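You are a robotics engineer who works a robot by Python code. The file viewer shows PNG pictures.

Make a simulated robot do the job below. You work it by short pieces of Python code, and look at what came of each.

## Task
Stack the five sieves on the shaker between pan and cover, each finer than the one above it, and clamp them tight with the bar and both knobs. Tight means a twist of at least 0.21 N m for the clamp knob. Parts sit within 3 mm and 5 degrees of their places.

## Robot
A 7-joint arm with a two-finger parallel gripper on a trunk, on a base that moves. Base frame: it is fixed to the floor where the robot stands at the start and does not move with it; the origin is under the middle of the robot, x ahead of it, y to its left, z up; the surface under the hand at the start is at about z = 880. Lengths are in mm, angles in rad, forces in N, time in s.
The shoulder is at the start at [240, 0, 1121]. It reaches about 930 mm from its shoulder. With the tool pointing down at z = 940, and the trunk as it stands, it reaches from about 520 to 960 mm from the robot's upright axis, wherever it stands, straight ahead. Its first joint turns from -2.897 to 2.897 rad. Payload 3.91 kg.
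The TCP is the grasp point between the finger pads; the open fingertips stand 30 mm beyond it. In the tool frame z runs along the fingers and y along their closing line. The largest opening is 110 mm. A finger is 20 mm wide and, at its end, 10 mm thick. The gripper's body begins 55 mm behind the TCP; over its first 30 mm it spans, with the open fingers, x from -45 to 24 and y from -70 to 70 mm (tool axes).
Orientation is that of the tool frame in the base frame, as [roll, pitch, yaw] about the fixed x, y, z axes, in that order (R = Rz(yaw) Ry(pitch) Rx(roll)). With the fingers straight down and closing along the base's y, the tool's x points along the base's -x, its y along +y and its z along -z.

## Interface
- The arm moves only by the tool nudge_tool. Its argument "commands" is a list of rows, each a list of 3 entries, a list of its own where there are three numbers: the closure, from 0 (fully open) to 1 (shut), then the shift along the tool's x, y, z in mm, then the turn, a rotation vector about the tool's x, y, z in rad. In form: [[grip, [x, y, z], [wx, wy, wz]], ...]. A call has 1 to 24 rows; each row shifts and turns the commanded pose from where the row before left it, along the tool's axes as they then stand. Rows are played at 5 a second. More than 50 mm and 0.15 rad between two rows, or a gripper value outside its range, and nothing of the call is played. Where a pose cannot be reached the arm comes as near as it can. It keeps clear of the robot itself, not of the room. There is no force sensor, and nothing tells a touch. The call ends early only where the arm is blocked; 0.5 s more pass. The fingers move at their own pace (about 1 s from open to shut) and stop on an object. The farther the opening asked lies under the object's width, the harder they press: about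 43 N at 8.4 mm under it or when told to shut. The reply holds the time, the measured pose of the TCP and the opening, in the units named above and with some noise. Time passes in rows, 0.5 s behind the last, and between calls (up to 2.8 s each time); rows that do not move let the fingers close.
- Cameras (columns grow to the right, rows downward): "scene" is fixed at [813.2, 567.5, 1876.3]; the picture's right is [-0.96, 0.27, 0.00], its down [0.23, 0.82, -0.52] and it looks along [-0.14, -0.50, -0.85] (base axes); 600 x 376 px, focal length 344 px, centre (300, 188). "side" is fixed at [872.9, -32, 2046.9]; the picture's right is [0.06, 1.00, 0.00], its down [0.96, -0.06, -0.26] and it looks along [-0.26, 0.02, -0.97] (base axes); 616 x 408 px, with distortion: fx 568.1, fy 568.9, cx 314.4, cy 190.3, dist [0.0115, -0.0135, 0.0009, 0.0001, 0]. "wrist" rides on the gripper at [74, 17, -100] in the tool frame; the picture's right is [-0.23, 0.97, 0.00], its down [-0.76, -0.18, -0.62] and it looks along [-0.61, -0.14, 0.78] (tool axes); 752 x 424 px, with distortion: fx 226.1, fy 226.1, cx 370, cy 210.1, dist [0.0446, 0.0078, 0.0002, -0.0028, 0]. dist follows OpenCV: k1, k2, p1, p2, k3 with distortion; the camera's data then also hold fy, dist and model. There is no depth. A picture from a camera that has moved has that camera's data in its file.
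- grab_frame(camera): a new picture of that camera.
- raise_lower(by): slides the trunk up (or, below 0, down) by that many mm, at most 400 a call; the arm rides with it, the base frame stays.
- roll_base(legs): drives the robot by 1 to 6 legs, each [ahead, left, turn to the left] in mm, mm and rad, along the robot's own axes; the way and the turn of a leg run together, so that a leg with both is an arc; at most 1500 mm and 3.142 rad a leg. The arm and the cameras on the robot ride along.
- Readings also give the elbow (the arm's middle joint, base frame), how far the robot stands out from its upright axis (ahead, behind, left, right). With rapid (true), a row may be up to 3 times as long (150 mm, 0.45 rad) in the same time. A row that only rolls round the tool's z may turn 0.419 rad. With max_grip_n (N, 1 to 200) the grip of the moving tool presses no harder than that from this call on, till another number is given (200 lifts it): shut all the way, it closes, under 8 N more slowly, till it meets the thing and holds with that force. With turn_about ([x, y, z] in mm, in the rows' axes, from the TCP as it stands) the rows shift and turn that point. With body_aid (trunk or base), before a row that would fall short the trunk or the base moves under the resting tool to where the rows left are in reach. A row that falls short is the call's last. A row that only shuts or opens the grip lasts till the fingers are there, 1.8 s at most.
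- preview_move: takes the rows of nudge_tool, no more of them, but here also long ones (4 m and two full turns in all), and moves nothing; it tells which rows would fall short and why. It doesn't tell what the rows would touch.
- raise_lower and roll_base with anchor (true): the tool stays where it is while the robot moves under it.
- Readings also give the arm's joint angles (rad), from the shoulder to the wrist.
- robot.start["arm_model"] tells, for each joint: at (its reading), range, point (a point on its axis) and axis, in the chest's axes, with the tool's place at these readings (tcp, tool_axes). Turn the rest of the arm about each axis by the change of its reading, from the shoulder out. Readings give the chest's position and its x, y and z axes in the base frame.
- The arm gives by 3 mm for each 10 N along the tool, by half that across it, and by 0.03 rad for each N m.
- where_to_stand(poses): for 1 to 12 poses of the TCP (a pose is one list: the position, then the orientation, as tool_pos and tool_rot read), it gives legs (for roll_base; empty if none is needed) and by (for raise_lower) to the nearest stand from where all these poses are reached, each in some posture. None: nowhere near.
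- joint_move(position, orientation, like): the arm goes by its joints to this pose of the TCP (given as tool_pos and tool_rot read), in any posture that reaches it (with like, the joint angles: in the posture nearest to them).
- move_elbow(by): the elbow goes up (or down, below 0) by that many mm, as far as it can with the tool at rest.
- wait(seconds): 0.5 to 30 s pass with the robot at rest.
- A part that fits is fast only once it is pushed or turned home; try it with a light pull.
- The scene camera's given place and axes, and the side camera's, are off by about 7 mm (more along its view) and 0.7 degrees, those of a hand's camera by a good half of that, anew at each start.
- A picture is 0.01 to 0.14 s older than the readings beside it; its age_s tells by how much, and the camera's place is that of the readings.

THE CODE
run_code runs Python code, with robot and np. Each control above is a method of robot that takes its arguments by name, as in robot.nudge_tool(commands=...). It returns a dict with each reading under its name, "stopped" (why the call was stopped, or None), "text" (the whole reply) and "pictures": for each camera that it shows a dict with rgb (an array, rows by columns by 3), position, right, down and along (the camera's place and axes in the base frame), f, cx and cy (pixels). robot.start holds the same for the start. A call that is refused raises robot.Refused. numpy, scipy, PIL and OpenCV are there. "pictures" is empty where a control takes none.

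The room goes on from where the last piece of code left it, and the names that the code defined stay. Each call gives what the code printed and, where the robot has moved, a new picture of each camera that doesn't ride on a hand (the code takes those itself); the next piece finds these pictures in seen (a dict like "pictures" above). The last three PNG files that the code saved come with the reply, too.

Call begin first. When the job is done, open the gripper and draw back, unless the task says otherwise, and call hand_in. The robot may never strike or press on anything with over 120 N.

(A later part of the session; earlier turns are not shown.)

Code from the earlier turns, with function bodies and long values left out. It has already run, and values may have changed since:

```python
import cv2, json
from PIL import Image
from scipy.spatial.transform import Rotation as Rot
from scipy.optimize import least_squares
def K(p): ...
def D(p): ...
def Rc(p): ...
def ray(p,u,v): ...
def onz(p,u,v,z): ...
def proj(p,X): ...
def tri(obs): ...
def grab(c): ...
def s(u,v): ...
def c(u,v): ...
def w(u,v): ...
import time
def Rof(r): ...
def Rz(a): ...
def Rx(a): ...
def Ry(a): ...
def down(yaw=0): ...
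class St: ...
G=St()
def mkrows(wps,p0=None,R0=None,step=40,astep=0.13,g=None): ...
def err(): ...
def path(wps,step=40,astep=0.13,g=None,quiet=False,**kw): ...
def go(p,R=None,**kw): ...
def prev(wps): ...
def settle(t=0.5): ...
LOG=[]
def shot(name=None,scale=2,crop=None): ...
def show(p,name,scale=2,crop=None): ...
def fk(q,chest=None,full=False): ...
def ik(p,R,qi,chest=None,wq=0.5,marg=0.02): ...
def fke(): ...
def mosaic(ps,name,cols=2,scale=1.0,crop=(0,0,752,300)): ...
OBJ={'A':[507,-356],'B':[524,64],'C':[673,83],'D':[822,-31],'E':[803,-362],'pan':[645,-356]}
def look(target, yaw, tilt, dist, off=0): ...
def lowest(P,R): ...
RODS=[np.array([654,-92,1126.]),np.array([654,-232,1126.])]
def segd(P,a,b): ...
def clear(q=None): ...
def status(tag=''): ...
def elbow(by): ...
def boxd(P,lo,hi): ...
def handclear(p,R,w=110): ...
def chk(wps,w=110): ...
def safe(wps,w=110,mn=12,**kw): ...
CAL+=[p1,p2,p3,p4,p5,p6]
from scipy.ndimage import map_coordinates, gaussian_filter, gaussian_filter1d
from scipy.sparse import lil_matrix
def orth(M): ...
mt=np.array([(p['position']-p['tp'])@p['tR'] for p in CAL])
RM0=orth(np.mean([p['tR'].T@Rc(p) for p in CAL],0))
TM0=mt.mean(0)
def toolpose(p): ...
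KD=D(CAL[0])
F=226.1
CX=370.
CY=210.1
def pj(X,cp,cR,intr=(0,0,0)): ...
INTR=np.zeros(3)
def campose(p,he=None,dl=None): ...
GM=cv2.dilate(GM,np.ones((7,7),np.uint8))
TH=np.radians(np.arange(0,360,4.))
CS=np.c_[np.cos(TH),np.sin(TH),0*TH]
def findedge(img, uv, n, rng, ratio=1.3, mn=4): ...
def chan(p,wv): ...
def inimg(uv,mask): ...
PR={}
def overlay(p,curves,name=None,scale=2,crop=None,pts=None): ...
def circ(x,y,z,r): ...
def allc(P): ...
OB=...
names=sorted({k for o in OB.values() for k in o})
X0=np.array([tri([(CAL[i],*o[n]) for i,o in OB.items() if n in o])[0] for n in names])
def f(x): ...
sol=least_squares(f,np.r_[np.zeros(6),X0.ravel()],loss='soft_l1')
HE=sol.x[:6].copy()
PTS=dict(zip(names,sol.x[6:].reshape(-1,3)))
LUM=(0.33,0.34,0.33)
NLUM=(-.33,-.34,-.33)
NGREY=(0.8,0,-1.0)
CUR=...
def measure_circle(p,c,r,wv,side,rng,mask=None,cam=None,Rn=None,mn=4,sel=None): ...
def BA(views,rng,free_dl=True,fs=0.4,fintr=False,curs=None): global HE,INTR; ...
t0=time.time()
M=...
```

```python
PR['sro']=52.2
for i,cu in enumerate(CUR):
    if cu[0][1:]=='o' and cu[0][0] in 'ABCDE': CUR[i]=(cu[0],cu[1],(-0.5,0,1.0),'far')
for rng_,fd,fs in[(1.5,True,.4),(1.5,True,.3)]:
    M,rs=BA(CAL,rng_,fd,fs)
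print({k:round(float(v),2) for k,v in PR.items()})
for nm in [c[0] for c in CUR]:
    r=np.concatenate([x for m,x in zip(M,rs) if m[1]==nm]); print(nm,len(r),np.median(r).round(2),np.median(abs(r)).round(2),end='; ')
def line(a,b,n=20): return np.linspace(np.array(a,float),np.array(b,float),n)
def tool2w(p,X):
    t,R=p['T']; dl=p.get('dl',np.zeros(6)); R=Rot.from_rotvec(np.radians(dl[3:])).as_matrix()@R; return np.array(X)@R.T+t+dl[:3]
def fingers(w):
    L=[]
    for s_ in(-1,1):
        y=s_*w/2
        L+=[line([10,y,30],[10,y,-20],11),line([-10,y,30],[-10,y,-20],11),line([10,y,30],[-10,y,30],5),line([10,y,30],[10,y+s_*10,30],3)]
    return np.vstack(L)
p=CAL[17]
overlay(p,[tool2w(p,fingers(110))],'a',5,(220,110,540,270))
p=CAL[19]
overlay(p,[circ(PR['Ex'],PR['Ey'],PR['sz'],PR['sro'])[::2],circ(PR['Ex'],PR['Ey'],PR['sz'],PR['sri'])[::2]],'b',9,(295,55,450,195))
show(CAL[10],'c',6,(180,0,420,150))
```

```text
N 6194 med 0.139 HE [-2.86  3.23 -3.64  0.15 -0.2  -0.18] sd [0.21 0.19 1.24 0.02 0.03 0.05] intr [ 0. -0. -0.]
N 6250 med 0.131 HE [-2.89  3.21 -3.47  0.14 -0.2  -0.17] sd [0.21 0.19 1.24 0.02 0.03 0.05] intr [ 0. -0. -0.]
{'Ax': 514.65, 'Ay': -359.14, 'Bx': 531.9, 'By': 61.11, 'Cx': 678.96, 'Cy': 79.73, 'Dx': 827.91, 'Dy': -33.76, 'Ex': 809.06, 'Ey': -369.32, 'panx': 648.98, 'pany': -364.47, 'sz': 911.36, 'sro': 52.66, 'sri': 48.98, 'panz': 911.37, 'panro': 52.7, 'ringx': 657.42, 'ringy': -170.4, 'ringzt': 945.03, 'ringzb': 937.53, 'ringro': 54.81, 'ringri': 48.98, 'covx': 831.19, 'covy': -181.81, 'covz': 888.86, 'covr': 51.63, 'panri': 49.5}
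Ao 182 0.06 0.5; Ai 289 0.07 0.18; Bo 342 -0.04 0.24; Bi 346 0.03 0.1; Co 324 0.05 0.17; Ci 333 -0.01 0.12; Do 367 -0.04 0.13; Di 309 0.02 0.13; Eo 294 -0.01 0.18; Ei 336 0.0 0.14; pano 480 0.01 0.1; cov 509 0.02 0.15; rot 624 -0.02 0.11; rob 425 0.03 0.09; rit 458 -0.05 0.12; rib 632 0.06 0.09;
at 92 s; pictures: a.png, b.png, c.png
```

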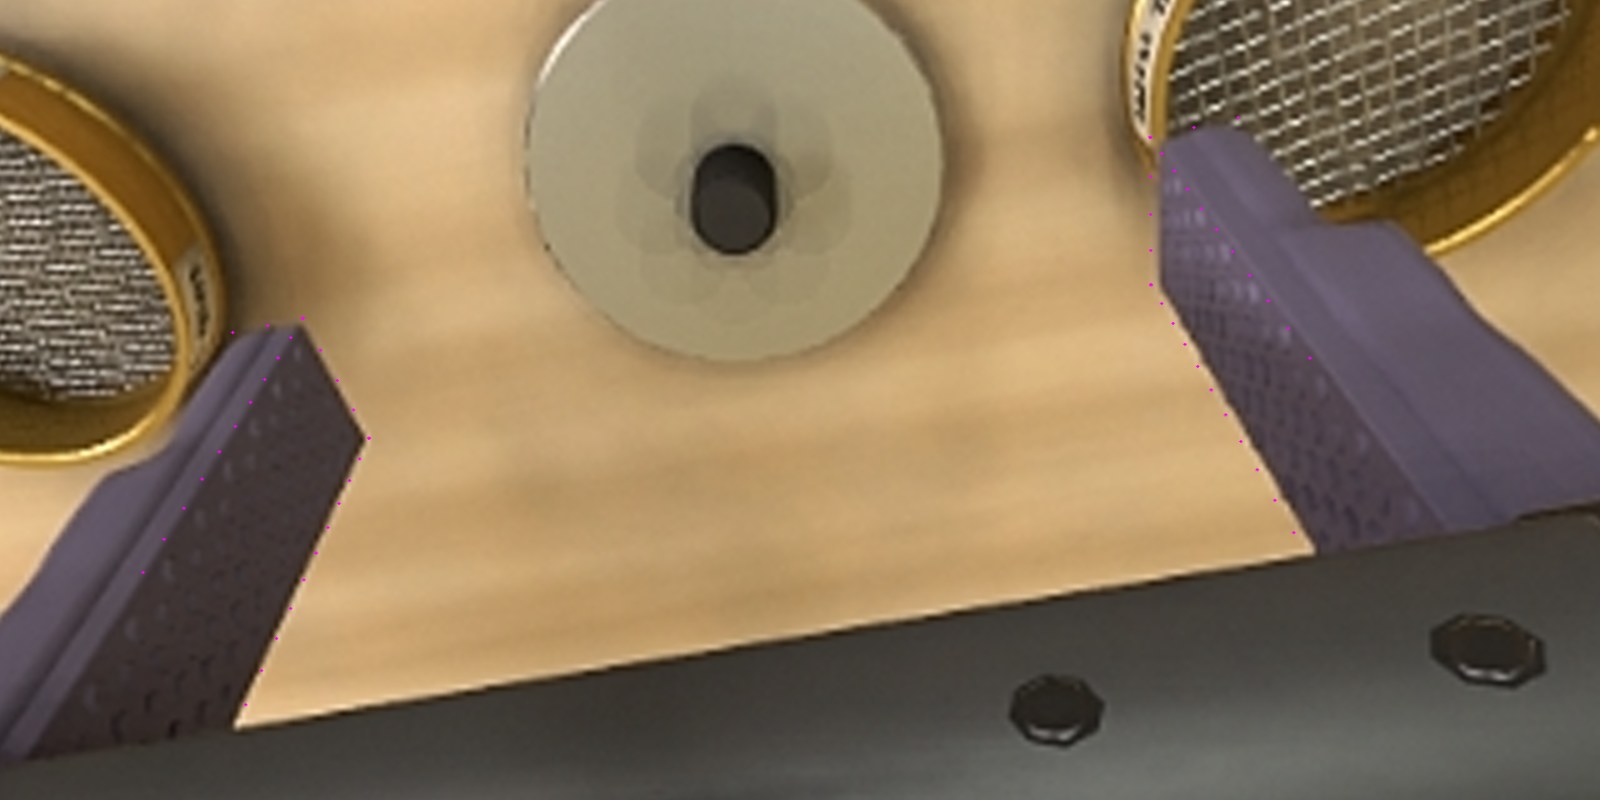

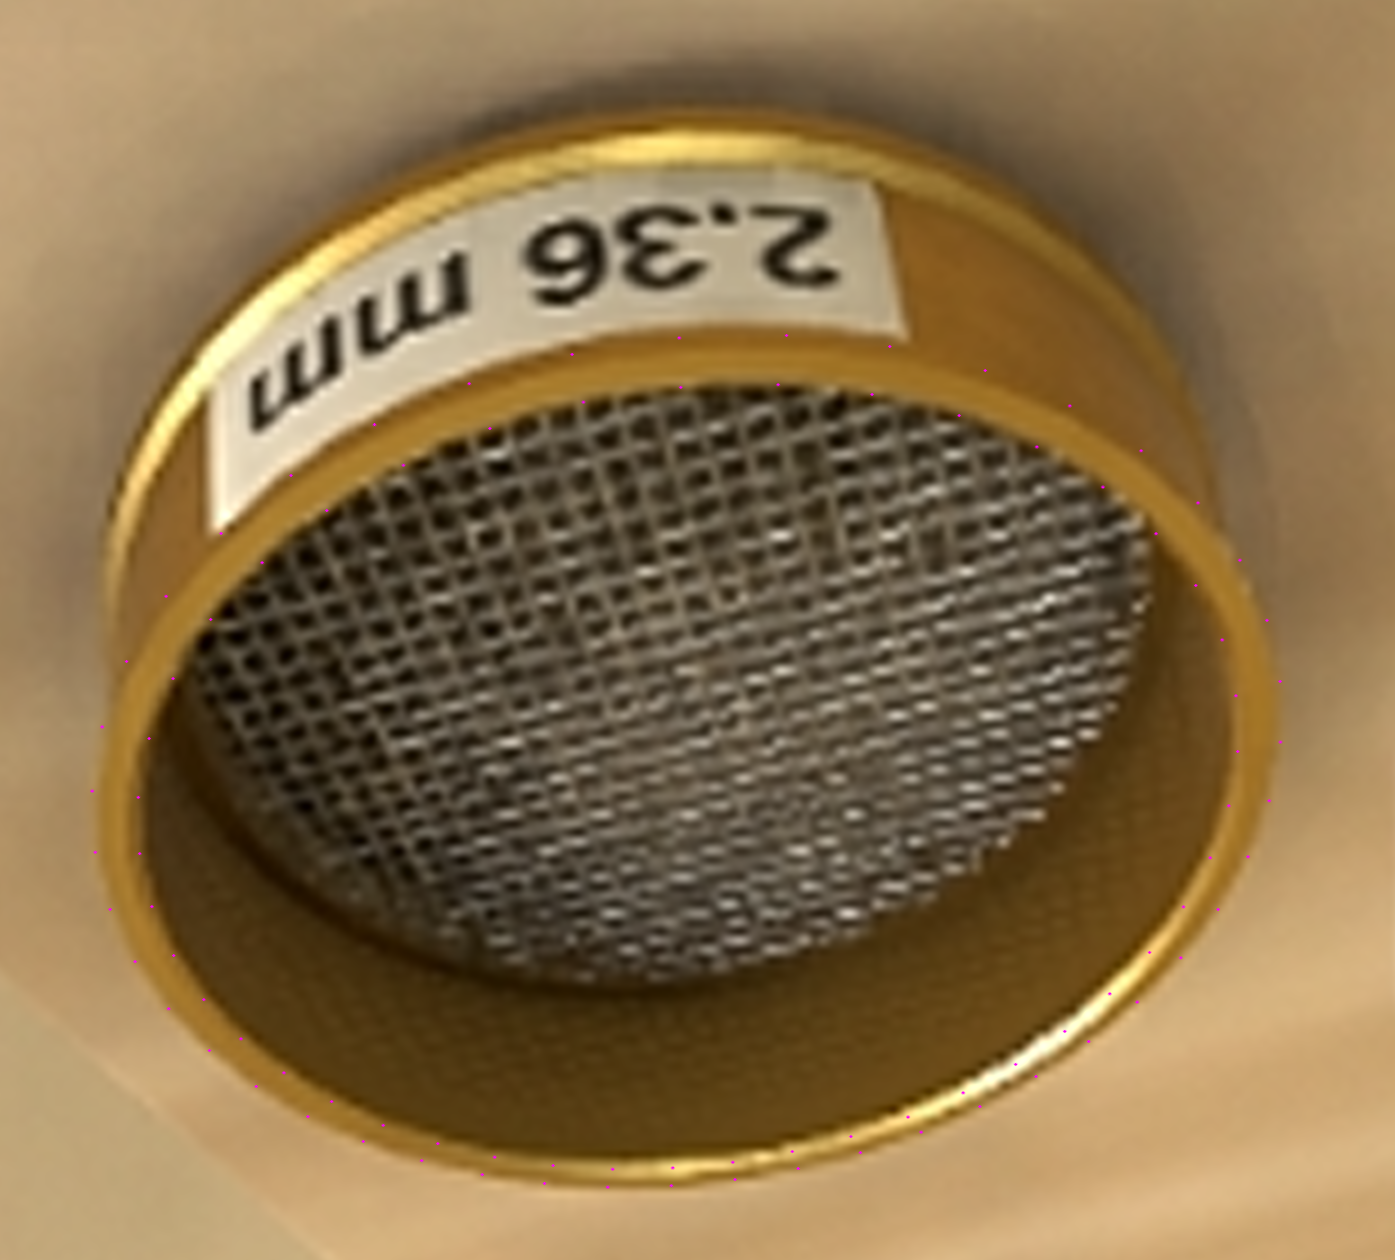

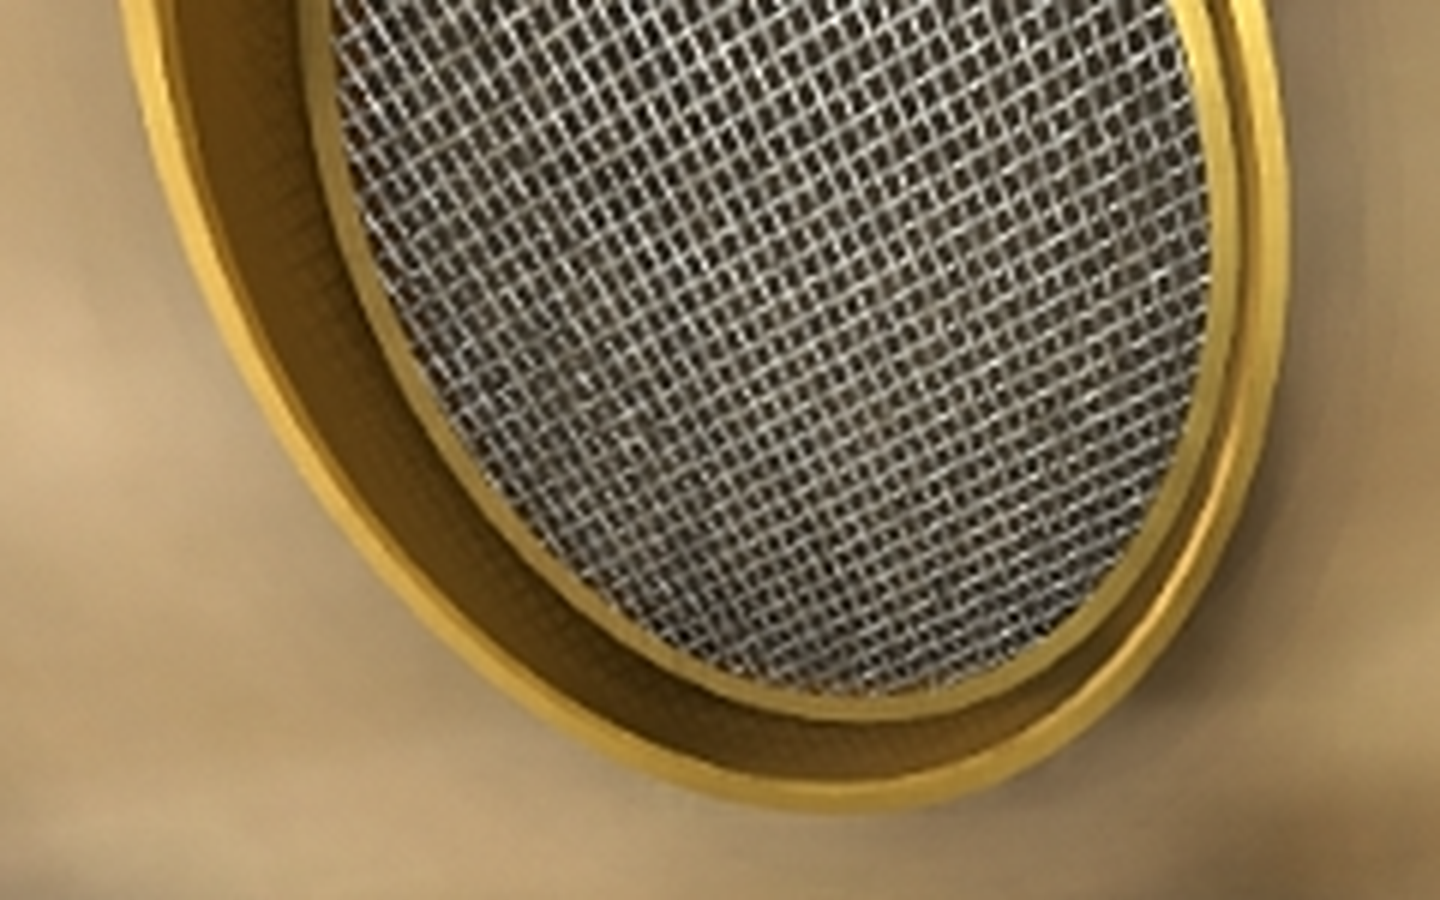

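```python
fc=np.array([[10,55,30],[-10,55,30],[10,-55,30],[-10,-55,30.]]); fu=(np.array([[1162,143],[1162,283],[300,326],[365,438.]])+.5)/5-.5+[220,110]
def camT(he=None):
    he=HE if he is None else he
    return TM0+he[:3],Rot.from_rotvec(np.radians(he[3:])).as_matrix()@RM0
s_=least_squares(lambda d:(pj(fc,*camT(HE+np.r_[d,0,0,0]))-fu).ravel(),np.zeros(3)); print(s_.x,s_.fun)
s_=least_squares(lambda d:(pj(fc,*camT(HE+np.r_[0,0,d[0],0,0,0]))-fu).ravel(),np.zeros(1)); print(s_.x,s_.fun)
def mline(p,a,b,wv,sgn,rng,n=30,mask=None,cam=None,mn=4):
    cp,cR=campose(p) if cam is None else cam; mask=GM if mask is None else mask
    t=np.linspace(0,1,n); X=a+t[:,None]*(b-a); d=X-cp
    ok=(d@cR[:,2])/np.linalg.norm(d,axis=1)>0.4
    uv=pj(X,cp,cR,INTR); ok&=inimg(uv,mask)
    if ok.sum()<3: return None
    tg=pj(X+(b-a)/np.linalg.norm(b-a)*0.5,cp,cR,INTR)-uv; nn=np.c_[-tg[:,1],tg[:,0]]; nn/=np.linalg.norm(nn,axis=1)[:,None]+1e-12
    o=pj(X+sgn*0.5,cp,cR,INTR)-uv; nn*=np.sign((nn*o).sum(1))[:,None]
    idx=np.where(ok)[0]; e,g,_=findedge(chan(p,wv),uv[idx],nn[idx],rng,mn=mn); idx=idx[g]
    if len(idx)<3: return None
    return t[idx],uv[idx]+e[g,None]*nn[idx],nn[idx]
# table edges (top face, seen from above the table): near edge and right edge
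x=np.array([448.7,445.,-456.6,-470,881.])
def tl(x): return [(np.array([x[0],-440,x[4]]),np.array([x[1],200,x[4]]),np.array([-1.,0,0])),(np.array([470,x[2],x[4]]),np.array([900,x[3],x[4]]),np.array([0,-1.,0]))]
for rg in(8,4,2):
    Ms=[(p,j,mline(p,a,b,(-1,0,0),s,rg,60,mn=10)) for p in CAL for j,(a,b,s) in enumerate(tl(x)) if (campose(p)[0]-a)@s<-5]; Ms=[m for m in Ms if m[2]]
    def f(x):
        L=tl(x); return np.concatenate([((pj(L[j][0]+t[:,None]*(L[j][1]-L[j][0]),*campose(p))-uv)*n).sum(1) for p,j,(t,uv,n) in Ms])
    s_=least_squares(f,x,loss='cauchy',f_scale=0.5); x=s_.x; print(x,np.median(abs(s_.fun)),len(s_.fun))
def rodcurves(): return [line(r-[0,0,190],r,20) for r in RODS]+[circ(*r,4)[::10] for r in RODS]
RODS=[np.array([658,-100,1130.]),np.array([657,-240,1130.])]
ims=[overlay(CAL[i],rodcurves(),scale=4,crop=(270,60,490,240)) for i in [0,3,6,9]]+[overlay(LOG[0],rodcurves(),scale=4,crop=(270,40,490,220)),overlay(CAL[8],rodcurves(),scale=4,crop=(270,60,490,240))]
mosaic(ims,'a',cols=2,crop=(0,0,880,720),scale=1)
```

```text
[-0.56 -0.7   2.3 ] [-0.14 -0.97 -0.2   0.97 -0.03 -0.84  0.42  1.01]
[1.52] [-1.73 -0.28 -1.66  1.38 -0.26 -0.49  0.13  1.17]
[ 447.77  448.15 -459.95 -459.53  878.39] 0.13726791632892682 787
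[ 447.81  448.13 -459.91 -459.54  878.39] 0.12498072883072703 787
[ 447.82  448.13 -459.91 -459.54  878.39] 0.12329698412158047 775
at 92 s; pictures: none, as the robot has not moved
```

```python
import os; print(os.path.getsize('a.png'))
HE[2]+=2.0
for k in ['sz','panz','ringzt','ringzb','covz']: PR[k]-=2.0
ims=[overlay(CAL[i],rodcurves(),scale=3,crop=(280,60,480,240)) for i in [0,3,6,9,8]]+[overlay(LOG[0],rodcurves(),scale=3,crop=(280,40,480,220))]
mosaic(ims,'a',cols=3,crop=(0,0,600,540),scale=1)
```

```text
3239926
at 92 s; pictures: a.png
```

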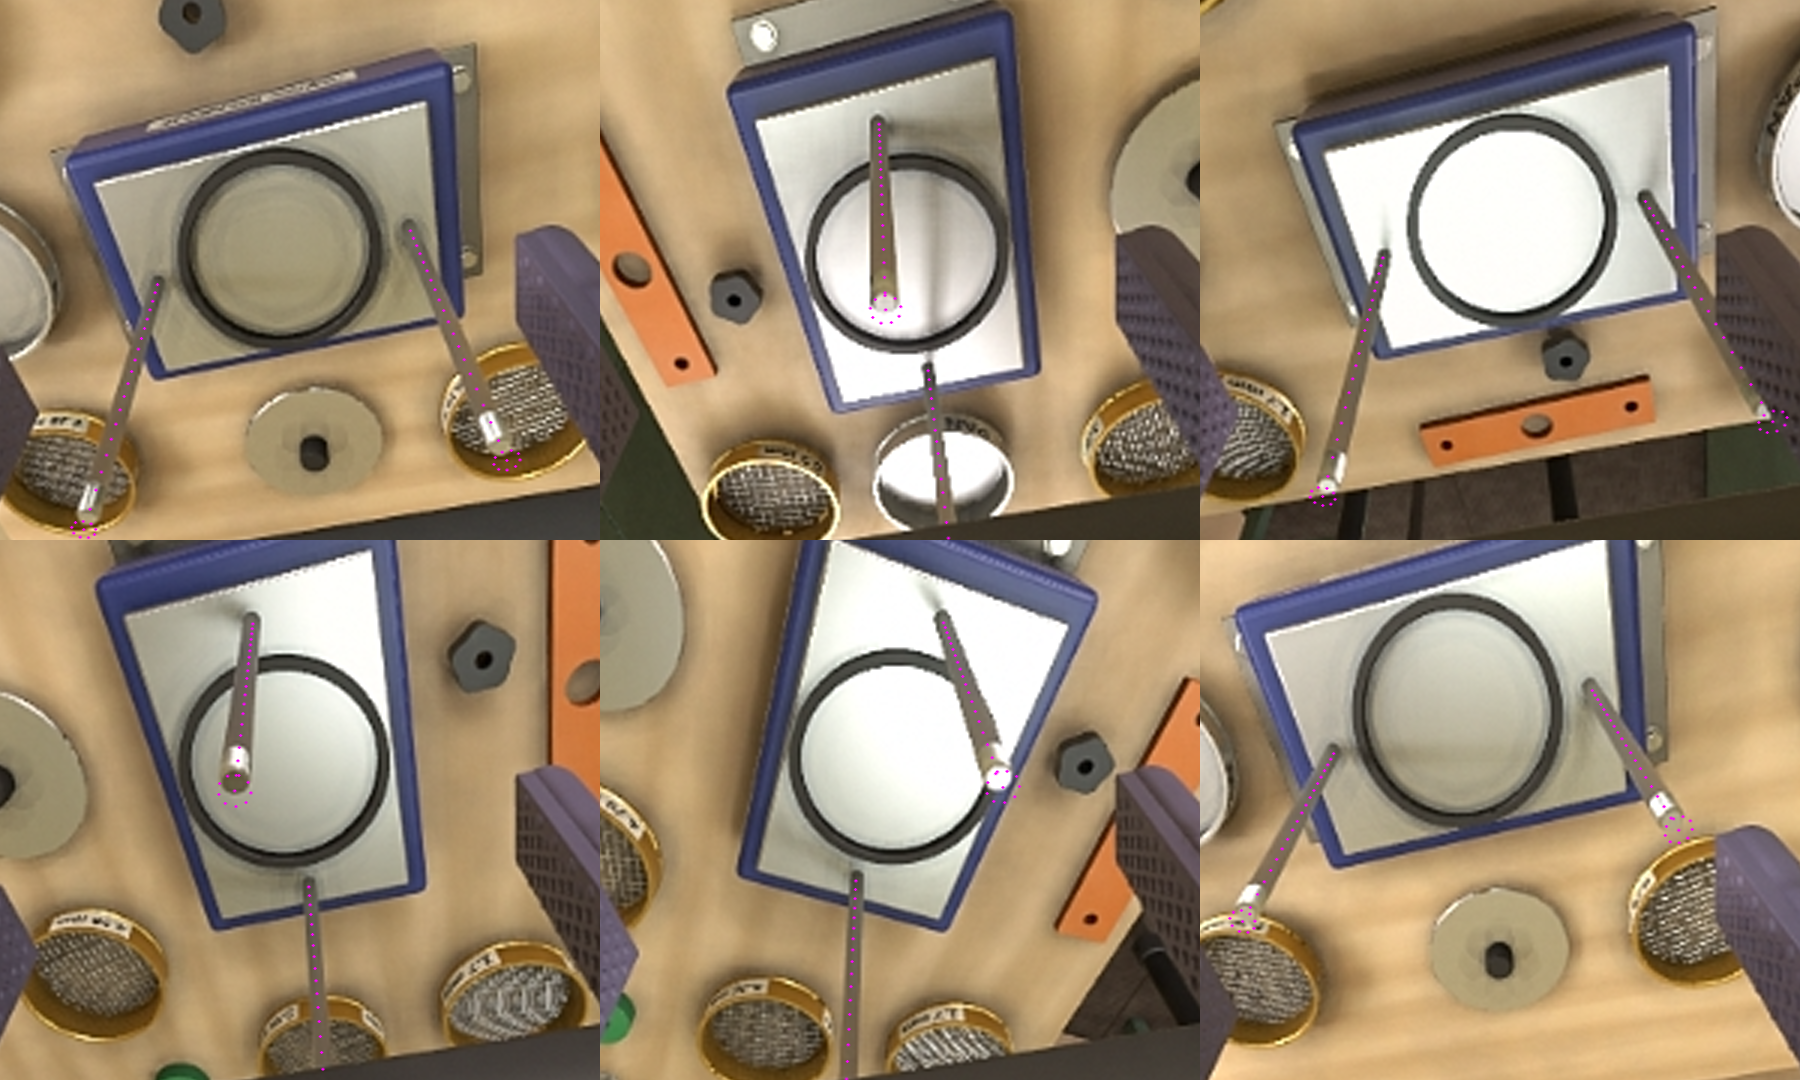

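```python
def triw(obs):
    X0=tri([(p,u,v) for p,u,v in obs])[0]
    s_=least_squares(lambda X:np.concatenate([pj(X[None],*campose(p))[0]-[u,v] for p,u,v in obs]),X0); return s_.x,s_.fun
def cc(p,u,v,o=(280,60),k=3): return (p,(u+.5)/k-.5+o[0],(v+.5)/k-.5+o[1])
print(triw([cc(CAL[0],502,447),cc(CAL[3],285,303),cc(CAL[6],126,487),cc(LOG[0],474,283,(280,40))]))
print(triw([cc(CAL[0],88,516),cc(CAL[9],236,241),cc(CAL[8],397,237),cc(LOG[0],45,373,(280,40))]))
print('knob',triw([cc(CAL[0],192,12),cc(CAL[3],134,300),cc(CAL[6],367,361),cc(CAL[9],484,119),cc(CAL[8],485,226)]))
print('barR',triw([cc(CAL[3],81,363),cc(CAL[6],431,407),cc(CAL[8],595,178)]))
print('barL',triw([cc(CAL[6],246,444),cc(CAL[8],490,379),(CAL[2],280,46),(CAL[3],270,112)]))
def rodfit(x,views,zr=(950,1110),rgs=(2.5,1.5)):
    def Ls(x,p):
        cp=campose(p)[0]; d=np.r_[x[:2]-cp[:2],0]; d/=np.linalg.norm(d); t=np.array([-d[1],d[0],0])
        return [(np.r_[x[:2],zr[0]]+s_*x[2]*t,np.r_[x[:2],zr[1]]+s_*x[2]*t,s_*t) for s_ in(-1,1)]
    for rg in rgs:
        Ms=[(p,j,mline(p,a,b,LUM,s_,rg,40,mn=8)) for p in views for j,(a,b,s_) in enumerate(Ls(x,p))]; Ms=[m for m in Ms if m[2]]
        def f(x):
            out=[]
            for p,j,(t,uv,n) in Ms:
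                a,b,_=Ls(x,p)[j]; out.append(((pj(a+t[:,None]*(b-a),*campose(p))-uv)*n).sum(1))
            return np.concatenate(out)
        s_=least_squares(f,x,loss='cauchy',f_scale=0.3); x=s_.x
    print(x,np.median(abs(s_.fun)),len(s_.fun)); return x
for r_ in RODS: rodfit(np.r_[r_[:2],3.5],CAL)
# sieve floor: ledge circles
def ring2(p,k,zs,r): return [circ(PR[k+'x'],PR[k+'y'],z,r) for z in zs]
PR.update(lz=887,lro=49,lri=45)
CU2=[(k+'l',(k+'x',k+'y','lz','lro'),NLUM,'far') for k in 'BCA']
def fitc(views,k,z,r,wv,side,rgs=(4,2,1.5)):
    x=np.array([z,r],float)
    for rg in rgs:
        Ms=[(p,kk,measure_circle(p,np.array([PR[kk+'x'],PR[kk+'y'],x[0]]),x[1],wv,side,rg)) for p in views for kk in k]; Ms=[m for m in Ms if m[2]]
        f=lambda x:np.concatenate([((pj(np.array([PR[kk+'x'],PR[kk+'y'],x[0]])+x[1]*CS[i],*campose(p))-uv)*n).sum(1) for p,kk,(i,uv,n) in Ms])
        s_=least_squares(f,x,loss='cauchy',f_scale=0.3); x=s_.x
    print(x,np.median(abs(s_.fun)),len(s_.fun)); return x
fitc(CAL[10:],'ABCDE',887,45,(1,0,-1),'far'); fitc(CAL[10:],'ABCDE',887,49,NLUM,'far')
a=overlay(CAL[10],ring2(0,'B',[887],49)+ring2(0,'B',[887],45),scale=4,crop=(180,0,420,150))
b=overlay(CAL[19],ring2(0,'E',[877],48)+ring2(0,'E',[884],52.6),scale=4,crop=(250,50,490,200))
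c_=overlay(CAL[20],ring2(0,'pan',[877],48)+ring2(0,'pan',[884],52.6)+ring2(0,'pan',[882],49),scale=4,crop=(270,80,510,230))
d_=overlay(CAL[18],[circ(PR['covx'],PR['covy'],PR['covz'],PR['covr'])],scale=4,crop=(490,30,730,180))
mosaic([a,b,c_,d_],'a',crop=(0,0,960,600))
```

```text
(array([ 657.6 , -100.25, 1125.06]), array([-0.21,  0.72, -0.47, -0.35, -0.01, -0.14, -0.18, -0.19]))
(array([ 657.09, -239.98, 1123.83]), array([-0.2 ,  0.18, -0.38, -0.08,  0.53,  0.04,  0.7 , -0.17]))
knob (array([ 545.04, -188.79,  897.2 ]), array([-0.32, -0.04, -0.05,  0.03, -0.41,  0.05, -0.27, -0.01,  0.08,  0.07]))
barR (array([ 493.23, -228.63,  888.91]), array([ 1.1 , -0.25, -0.6 , -0.67,  1.34,  0.62]))
barL (array([484.89, -90.76, 887.15]), array([ 0.31,  0.45,  0.15, -0.04,  0.  ,  0.41,  0.03, -0.81]))
[ 657.54 -100.5     3.8 ] 0.129416219921501 651
[ 657.39 -240.27    3.84] 0.12034264983267848 584
[885.74  45.32] 0.3661444012410761 739
[881.35  48.76] 0.5935782605002105 600
at 92 s; pictures: a.png
```

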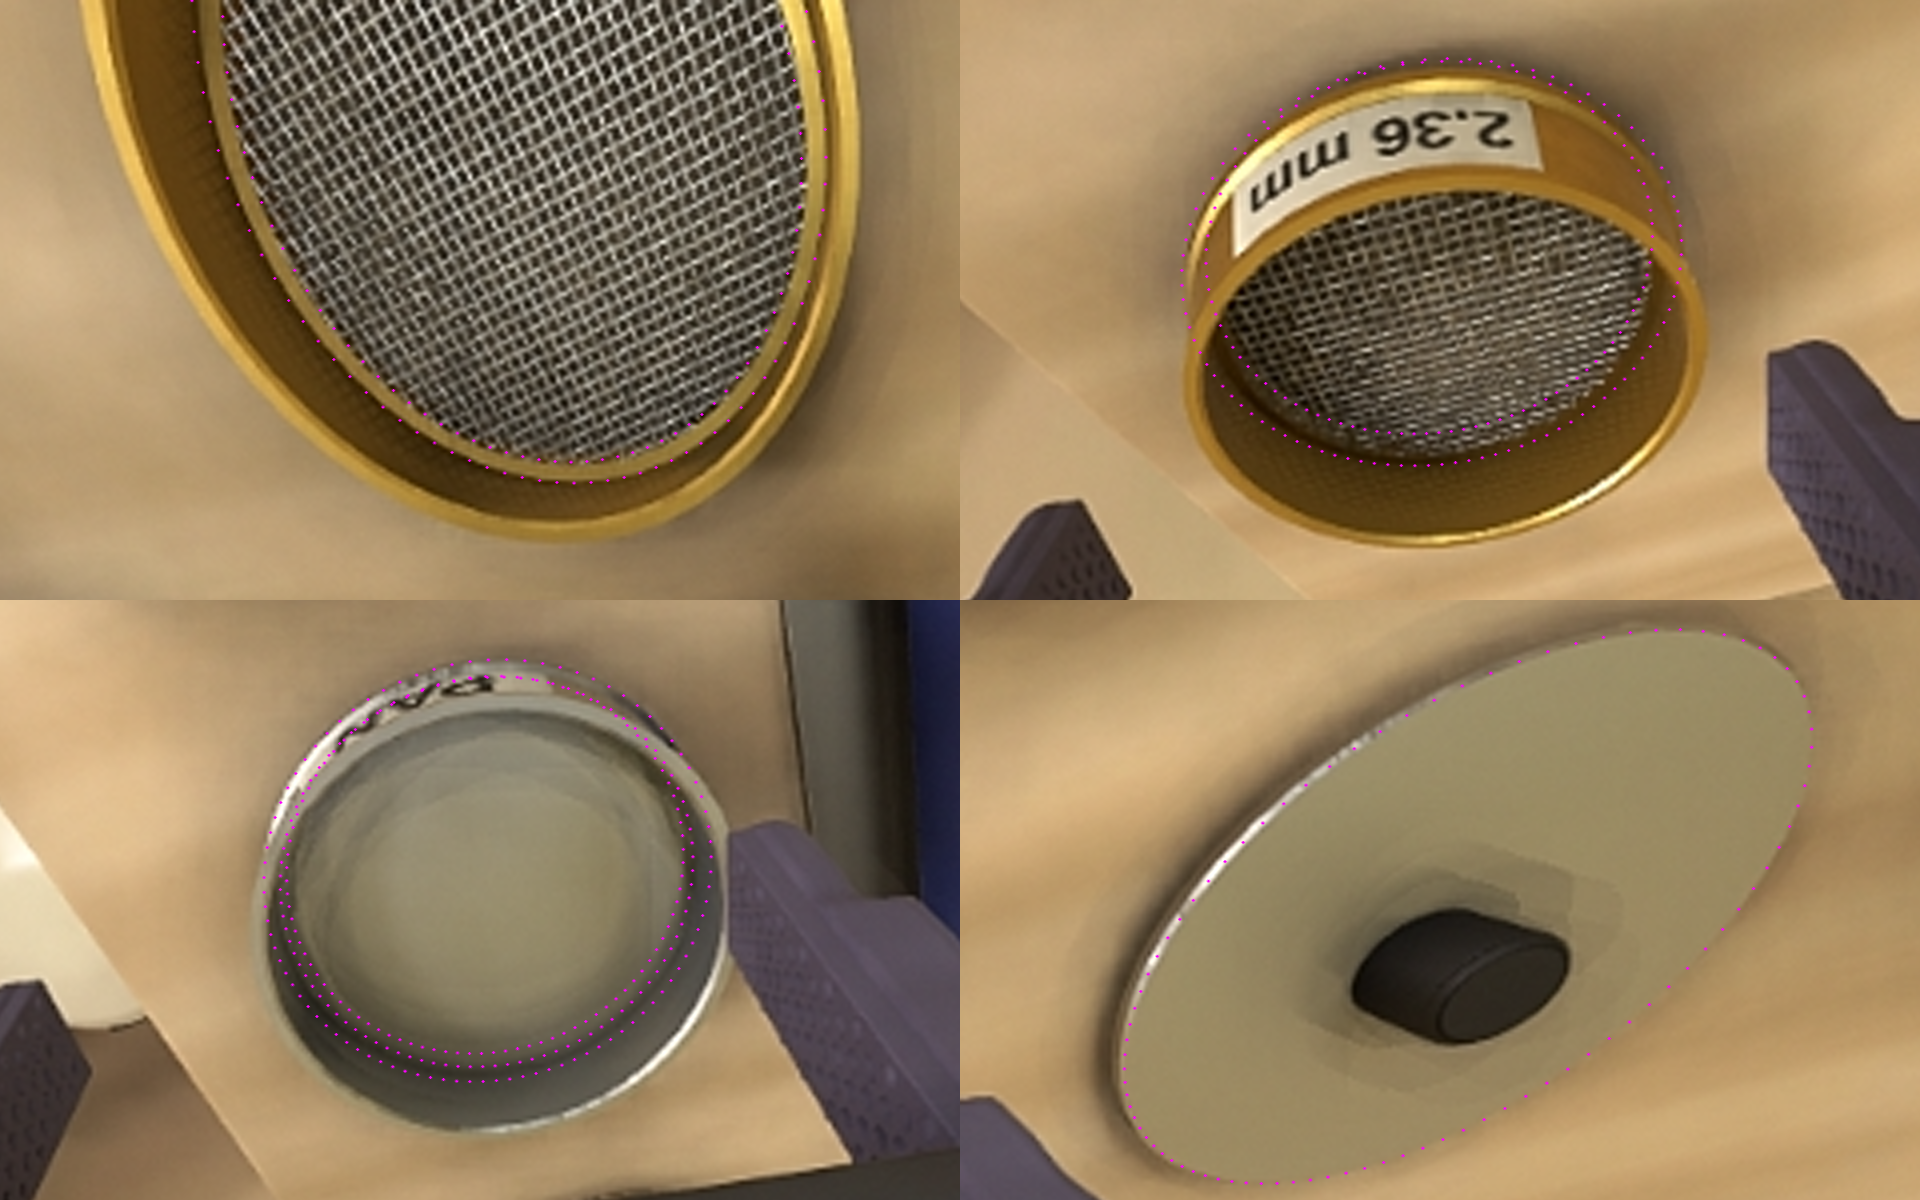

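```python
RODS=[np.array([657.54,-100.5,1125.]),np.array([657.39,-240.27,1125.])]
def gw(w): return float(np.clip(1-w/110,0,1))
def grip(g,**kw):
    G.g=g; G.r=robot.nudge_tool(commands=[[g,[0,0,0],[0,0,0]]],**kw); status('grip')
def est(p=None):
    p=shot() if p is None else p
    return toolpose(p)
def yawto(y0,y1,P0,P1):
    n=int(np.ceil(abs(y1-y0)/90)) or 1
    return [(np.array(P0)+(np.array(P1,float)-np.array(P0))*(i+1)/n,down(y0+(y1-y0)*(i+1)/n)) for i in range(n)]
def servo(P,R,n=3,tol=0.5,step=20):
    # correct the tracked command by the readings
    for i in range(n):
        settle(); p=shot(); t,Rm=toolpose(p); e=np.array(P)-t; a=Rot.from_matrix(R@Rm.T).as_rotvec()
        print('  servo e',e,'a',np.degrees(a))
        if np.linalg.norm(e)<tol and np.degrees(np.linalg.norm(a))<0.25: break
        G.p=t.copy(); G.R=Rm.copy(); go(P,R,quiet=True,step=step)
    G.p=np.array(P,float);G.R=R.copy()
    return p
R=down(-270); cen=np.array([PR['panx'],PR['pany'],0]); Pg=cen+50*R[:,1]
safe([(Pg+[0,0,1000],R)],g=gw(30),w=30)
go(Pg+[0,0,955],R); p=servo(Pg+[0,0,955],R,n=2); settle(); p=shot(); status()
overlay(p,[circ(PR['panx'],PR['pany'],PR['panz'],PR['panro']),tool2w(p,fingers(G.r['gripper_width'])) if campose(p) else 0],'a',2)
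```

```text
t 94.9 pos [600.4, -363.4, 999.6] err [ 1.42  1.07 -0.4 ] aerr [-0.06 -0.03  0.1 ] w 30.1 q [1.65, 1.93, -1.77, 1.76, -1.24, 1.32, 1.6] elb [247, -340, 1280] clr [278, 155] 
 t 95.7 pos [601.5, -362.8, 954.1] err [ 2.52  1.67 -0.9 ] aerr [ 0.11 -0.03  0.16] w 30.1 q [1.62, 1.87, -1.84, 1.76, -1.31, 1.26, 1.62] elb [257, -348, 1260] clr [268, 136] 
  servo e [-1.26 -1.6   0.78] a [ 0.03  0.01 -0.22]
  servo e [-0.11 -0.13  0.8 ] a [-0.02  0.04 -0.18]
 t 98.1 pos [599.3, -364.8, 956.4] err [ 0.32 -0.33  1.4 ] aerr [ 0.   -0.03  0.16] w 30.1 q [1.63, 1.88, -1.84, 1.76, -1.31, 1.26, 1.61] elb [252, -346, 1263] clr [271, 140]
at 98 s; pictures: scene, side, a.png
```

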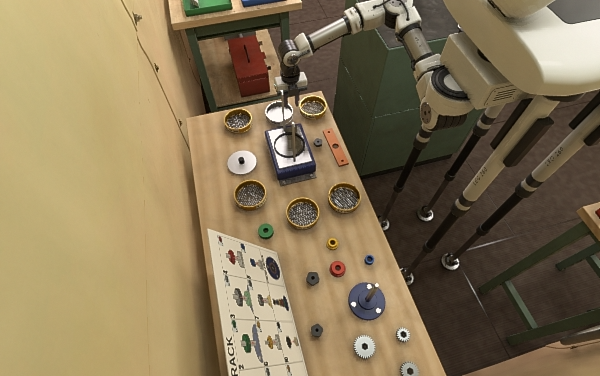

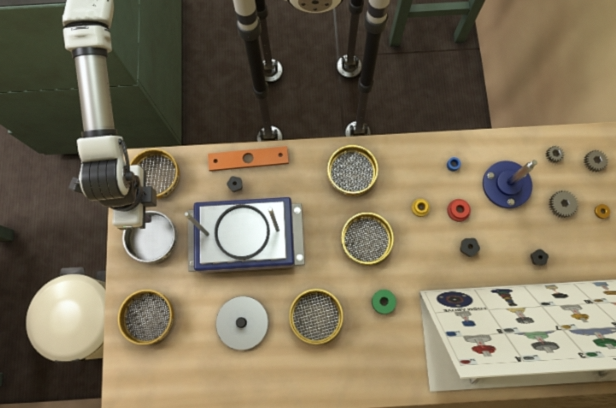

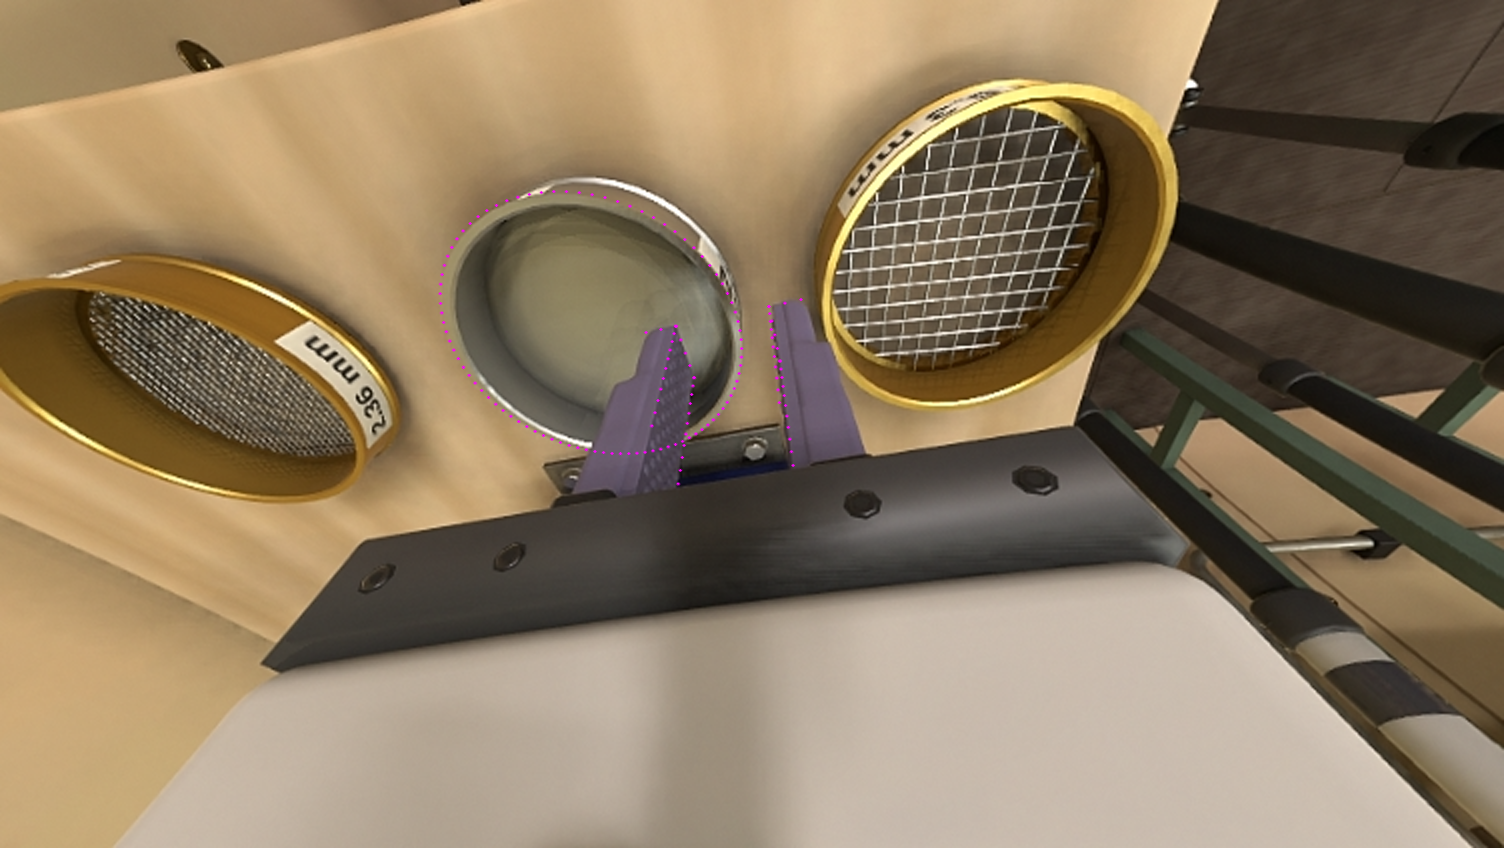

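```python
grip(gw(20))
go(Pg+[0,0,922],R,step=12); settle(); p0=shot(); print(toolpose(p0)[0])
grip(1.0,max_grip_n=200); settle(); p1=shot(); print(toolpose(p1)[0]); status()
mosaic([overlay(p,[circ(PR['panx'],PR['pany'],PR['panz'],PR['panro'])],scale=3,crop=(170,60,460,290)) for p in(p0,p1)],'a',crop=(0,0,870,690))
```

```text
grip t 98.9 pos [599.3, -364.8, 956.4] err [ 0.32 -0.33  1.4 ] aerr [ 0.11  0.09 -0.18] w 20.1 q [1.63, 1.88, -1.84, 1.76, -1.31, 1.26, 1.62] elb [252, -346, 1263] clr [271, 140] 
 t 99.9 pos [598.2, -363.3, 921.5] err [-0.78  1.17 -0.5 ] aerr [ 0.17  0.09 -0.18] w 20.1 q [1.62, 1.83, -1.89, 1.76, -1.36, 1.22, 1.64] elb [256, -350, 1244] clr [267, 134] 
[ 597.25 -363.56  922.5 ]
grip t 101.2 pos [598.0, -363.4, 921.8] err [-0.98  1.07 -0.2 ] aerr [ 0.11  0.09 -0.18] w 3.7 q [1.62, 1.84, -1.89, 1.76, -1.36, 1.22, 1.64] elb [257, -352, 1245] clr [267, 134] 
[ 597.2  -363.56  922.55]
 t 101.7 pos [598.0, -363.3, 921.8] err [-0.98  1.17 -0.2 ] aerr [ 0.11  0.09 -0.18] w 3.7 q [1.62, 1.84, -1.89, 1.76, -1.36, 1.22, 1.64] elb [257, -352, 1245] clr [267, 134]
at 102 s; pictures: scene, side, a.png
```

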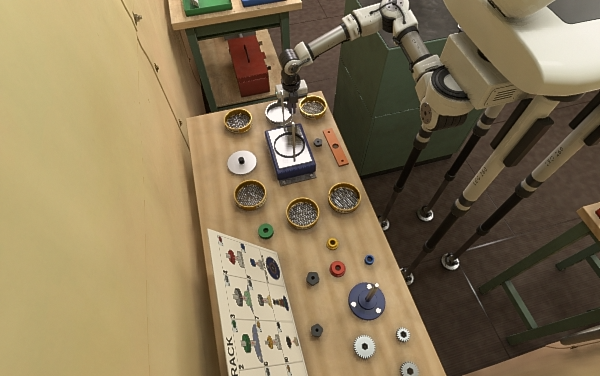

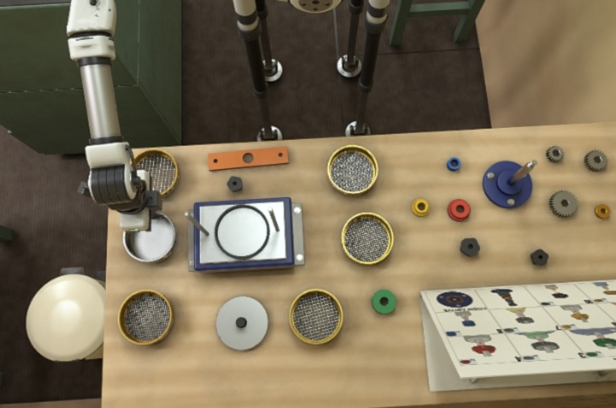

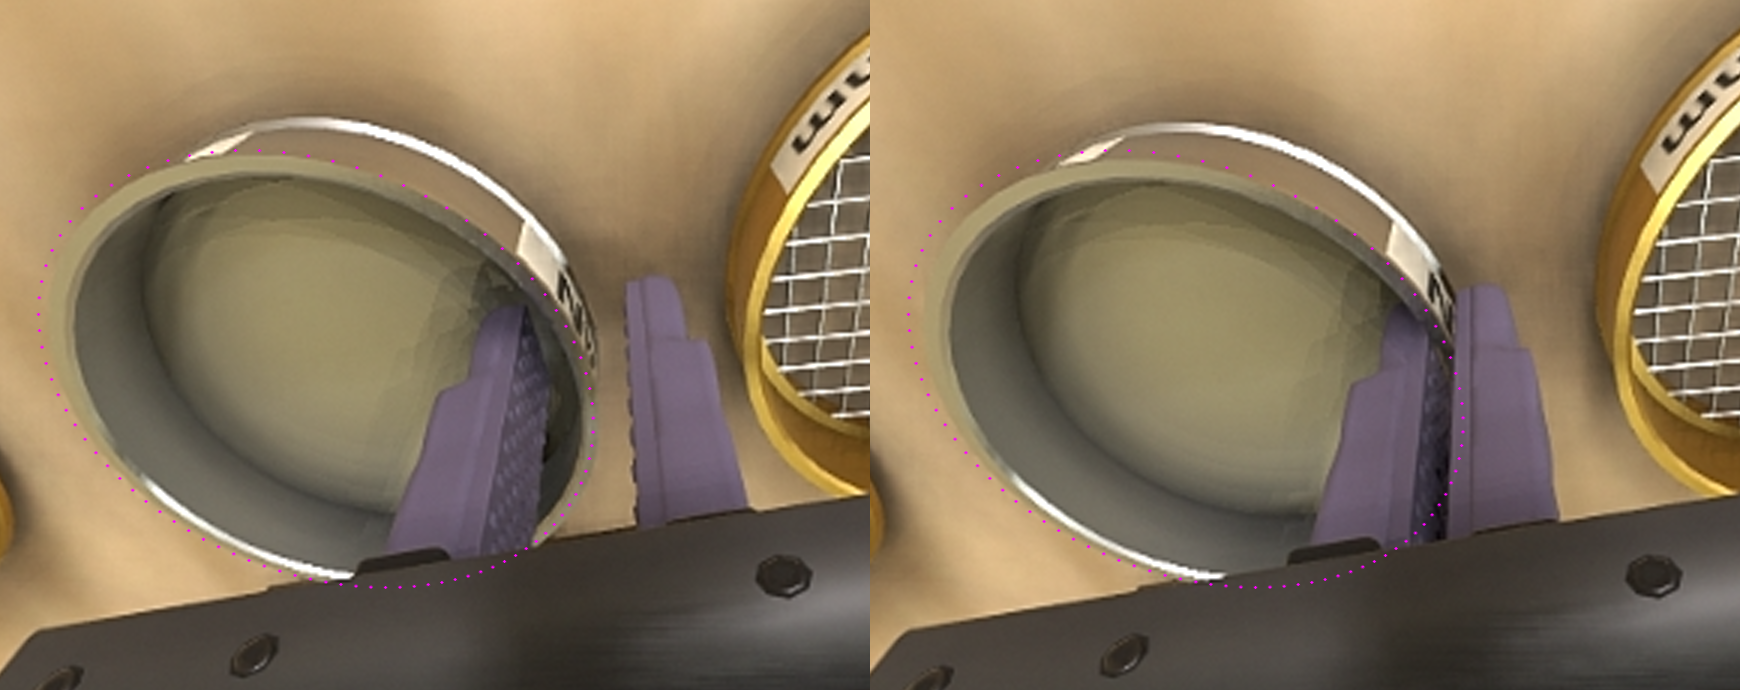

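```python
pA0,pA1=p0,p1
go(Pg+[0,0,960],R,step=12); settle(); p2=shot()
go(Pg+[0,0,1060],R,step=25); settle(); p3=shot()
mosaic([p1,p2,p3,p0],'a',crop=(170,60,460,290),scale=3)
show(grab('scene'),'b',8,(240,50,350,150))
```

```text
t 102.9 pos [601.5, -365.4, 959.8] err [ 2.52 -0.93 -0.2 ] aerr [ 0.11 -0.03 -0.18] w 0.0 q [1.63, 1.87, -1.82, 1.76, -1.31, 1.27, 1.62] elb [250, -350, 1260] clr [271, 141] 
 t 104.7 pos [597.7, -365.7, 1061.6] err [-1.28 -1.23  1.6 ] aerr [ 0.11 -0.03 -0.18] w 0.0 q [1.68, 1.9, -1.59, 1.72, -1.25, 1.51, 1.6] elb [236, -344, 1276] clr [305, 197]
at 105 s; pictures: scene, side, a.png, b.png
```

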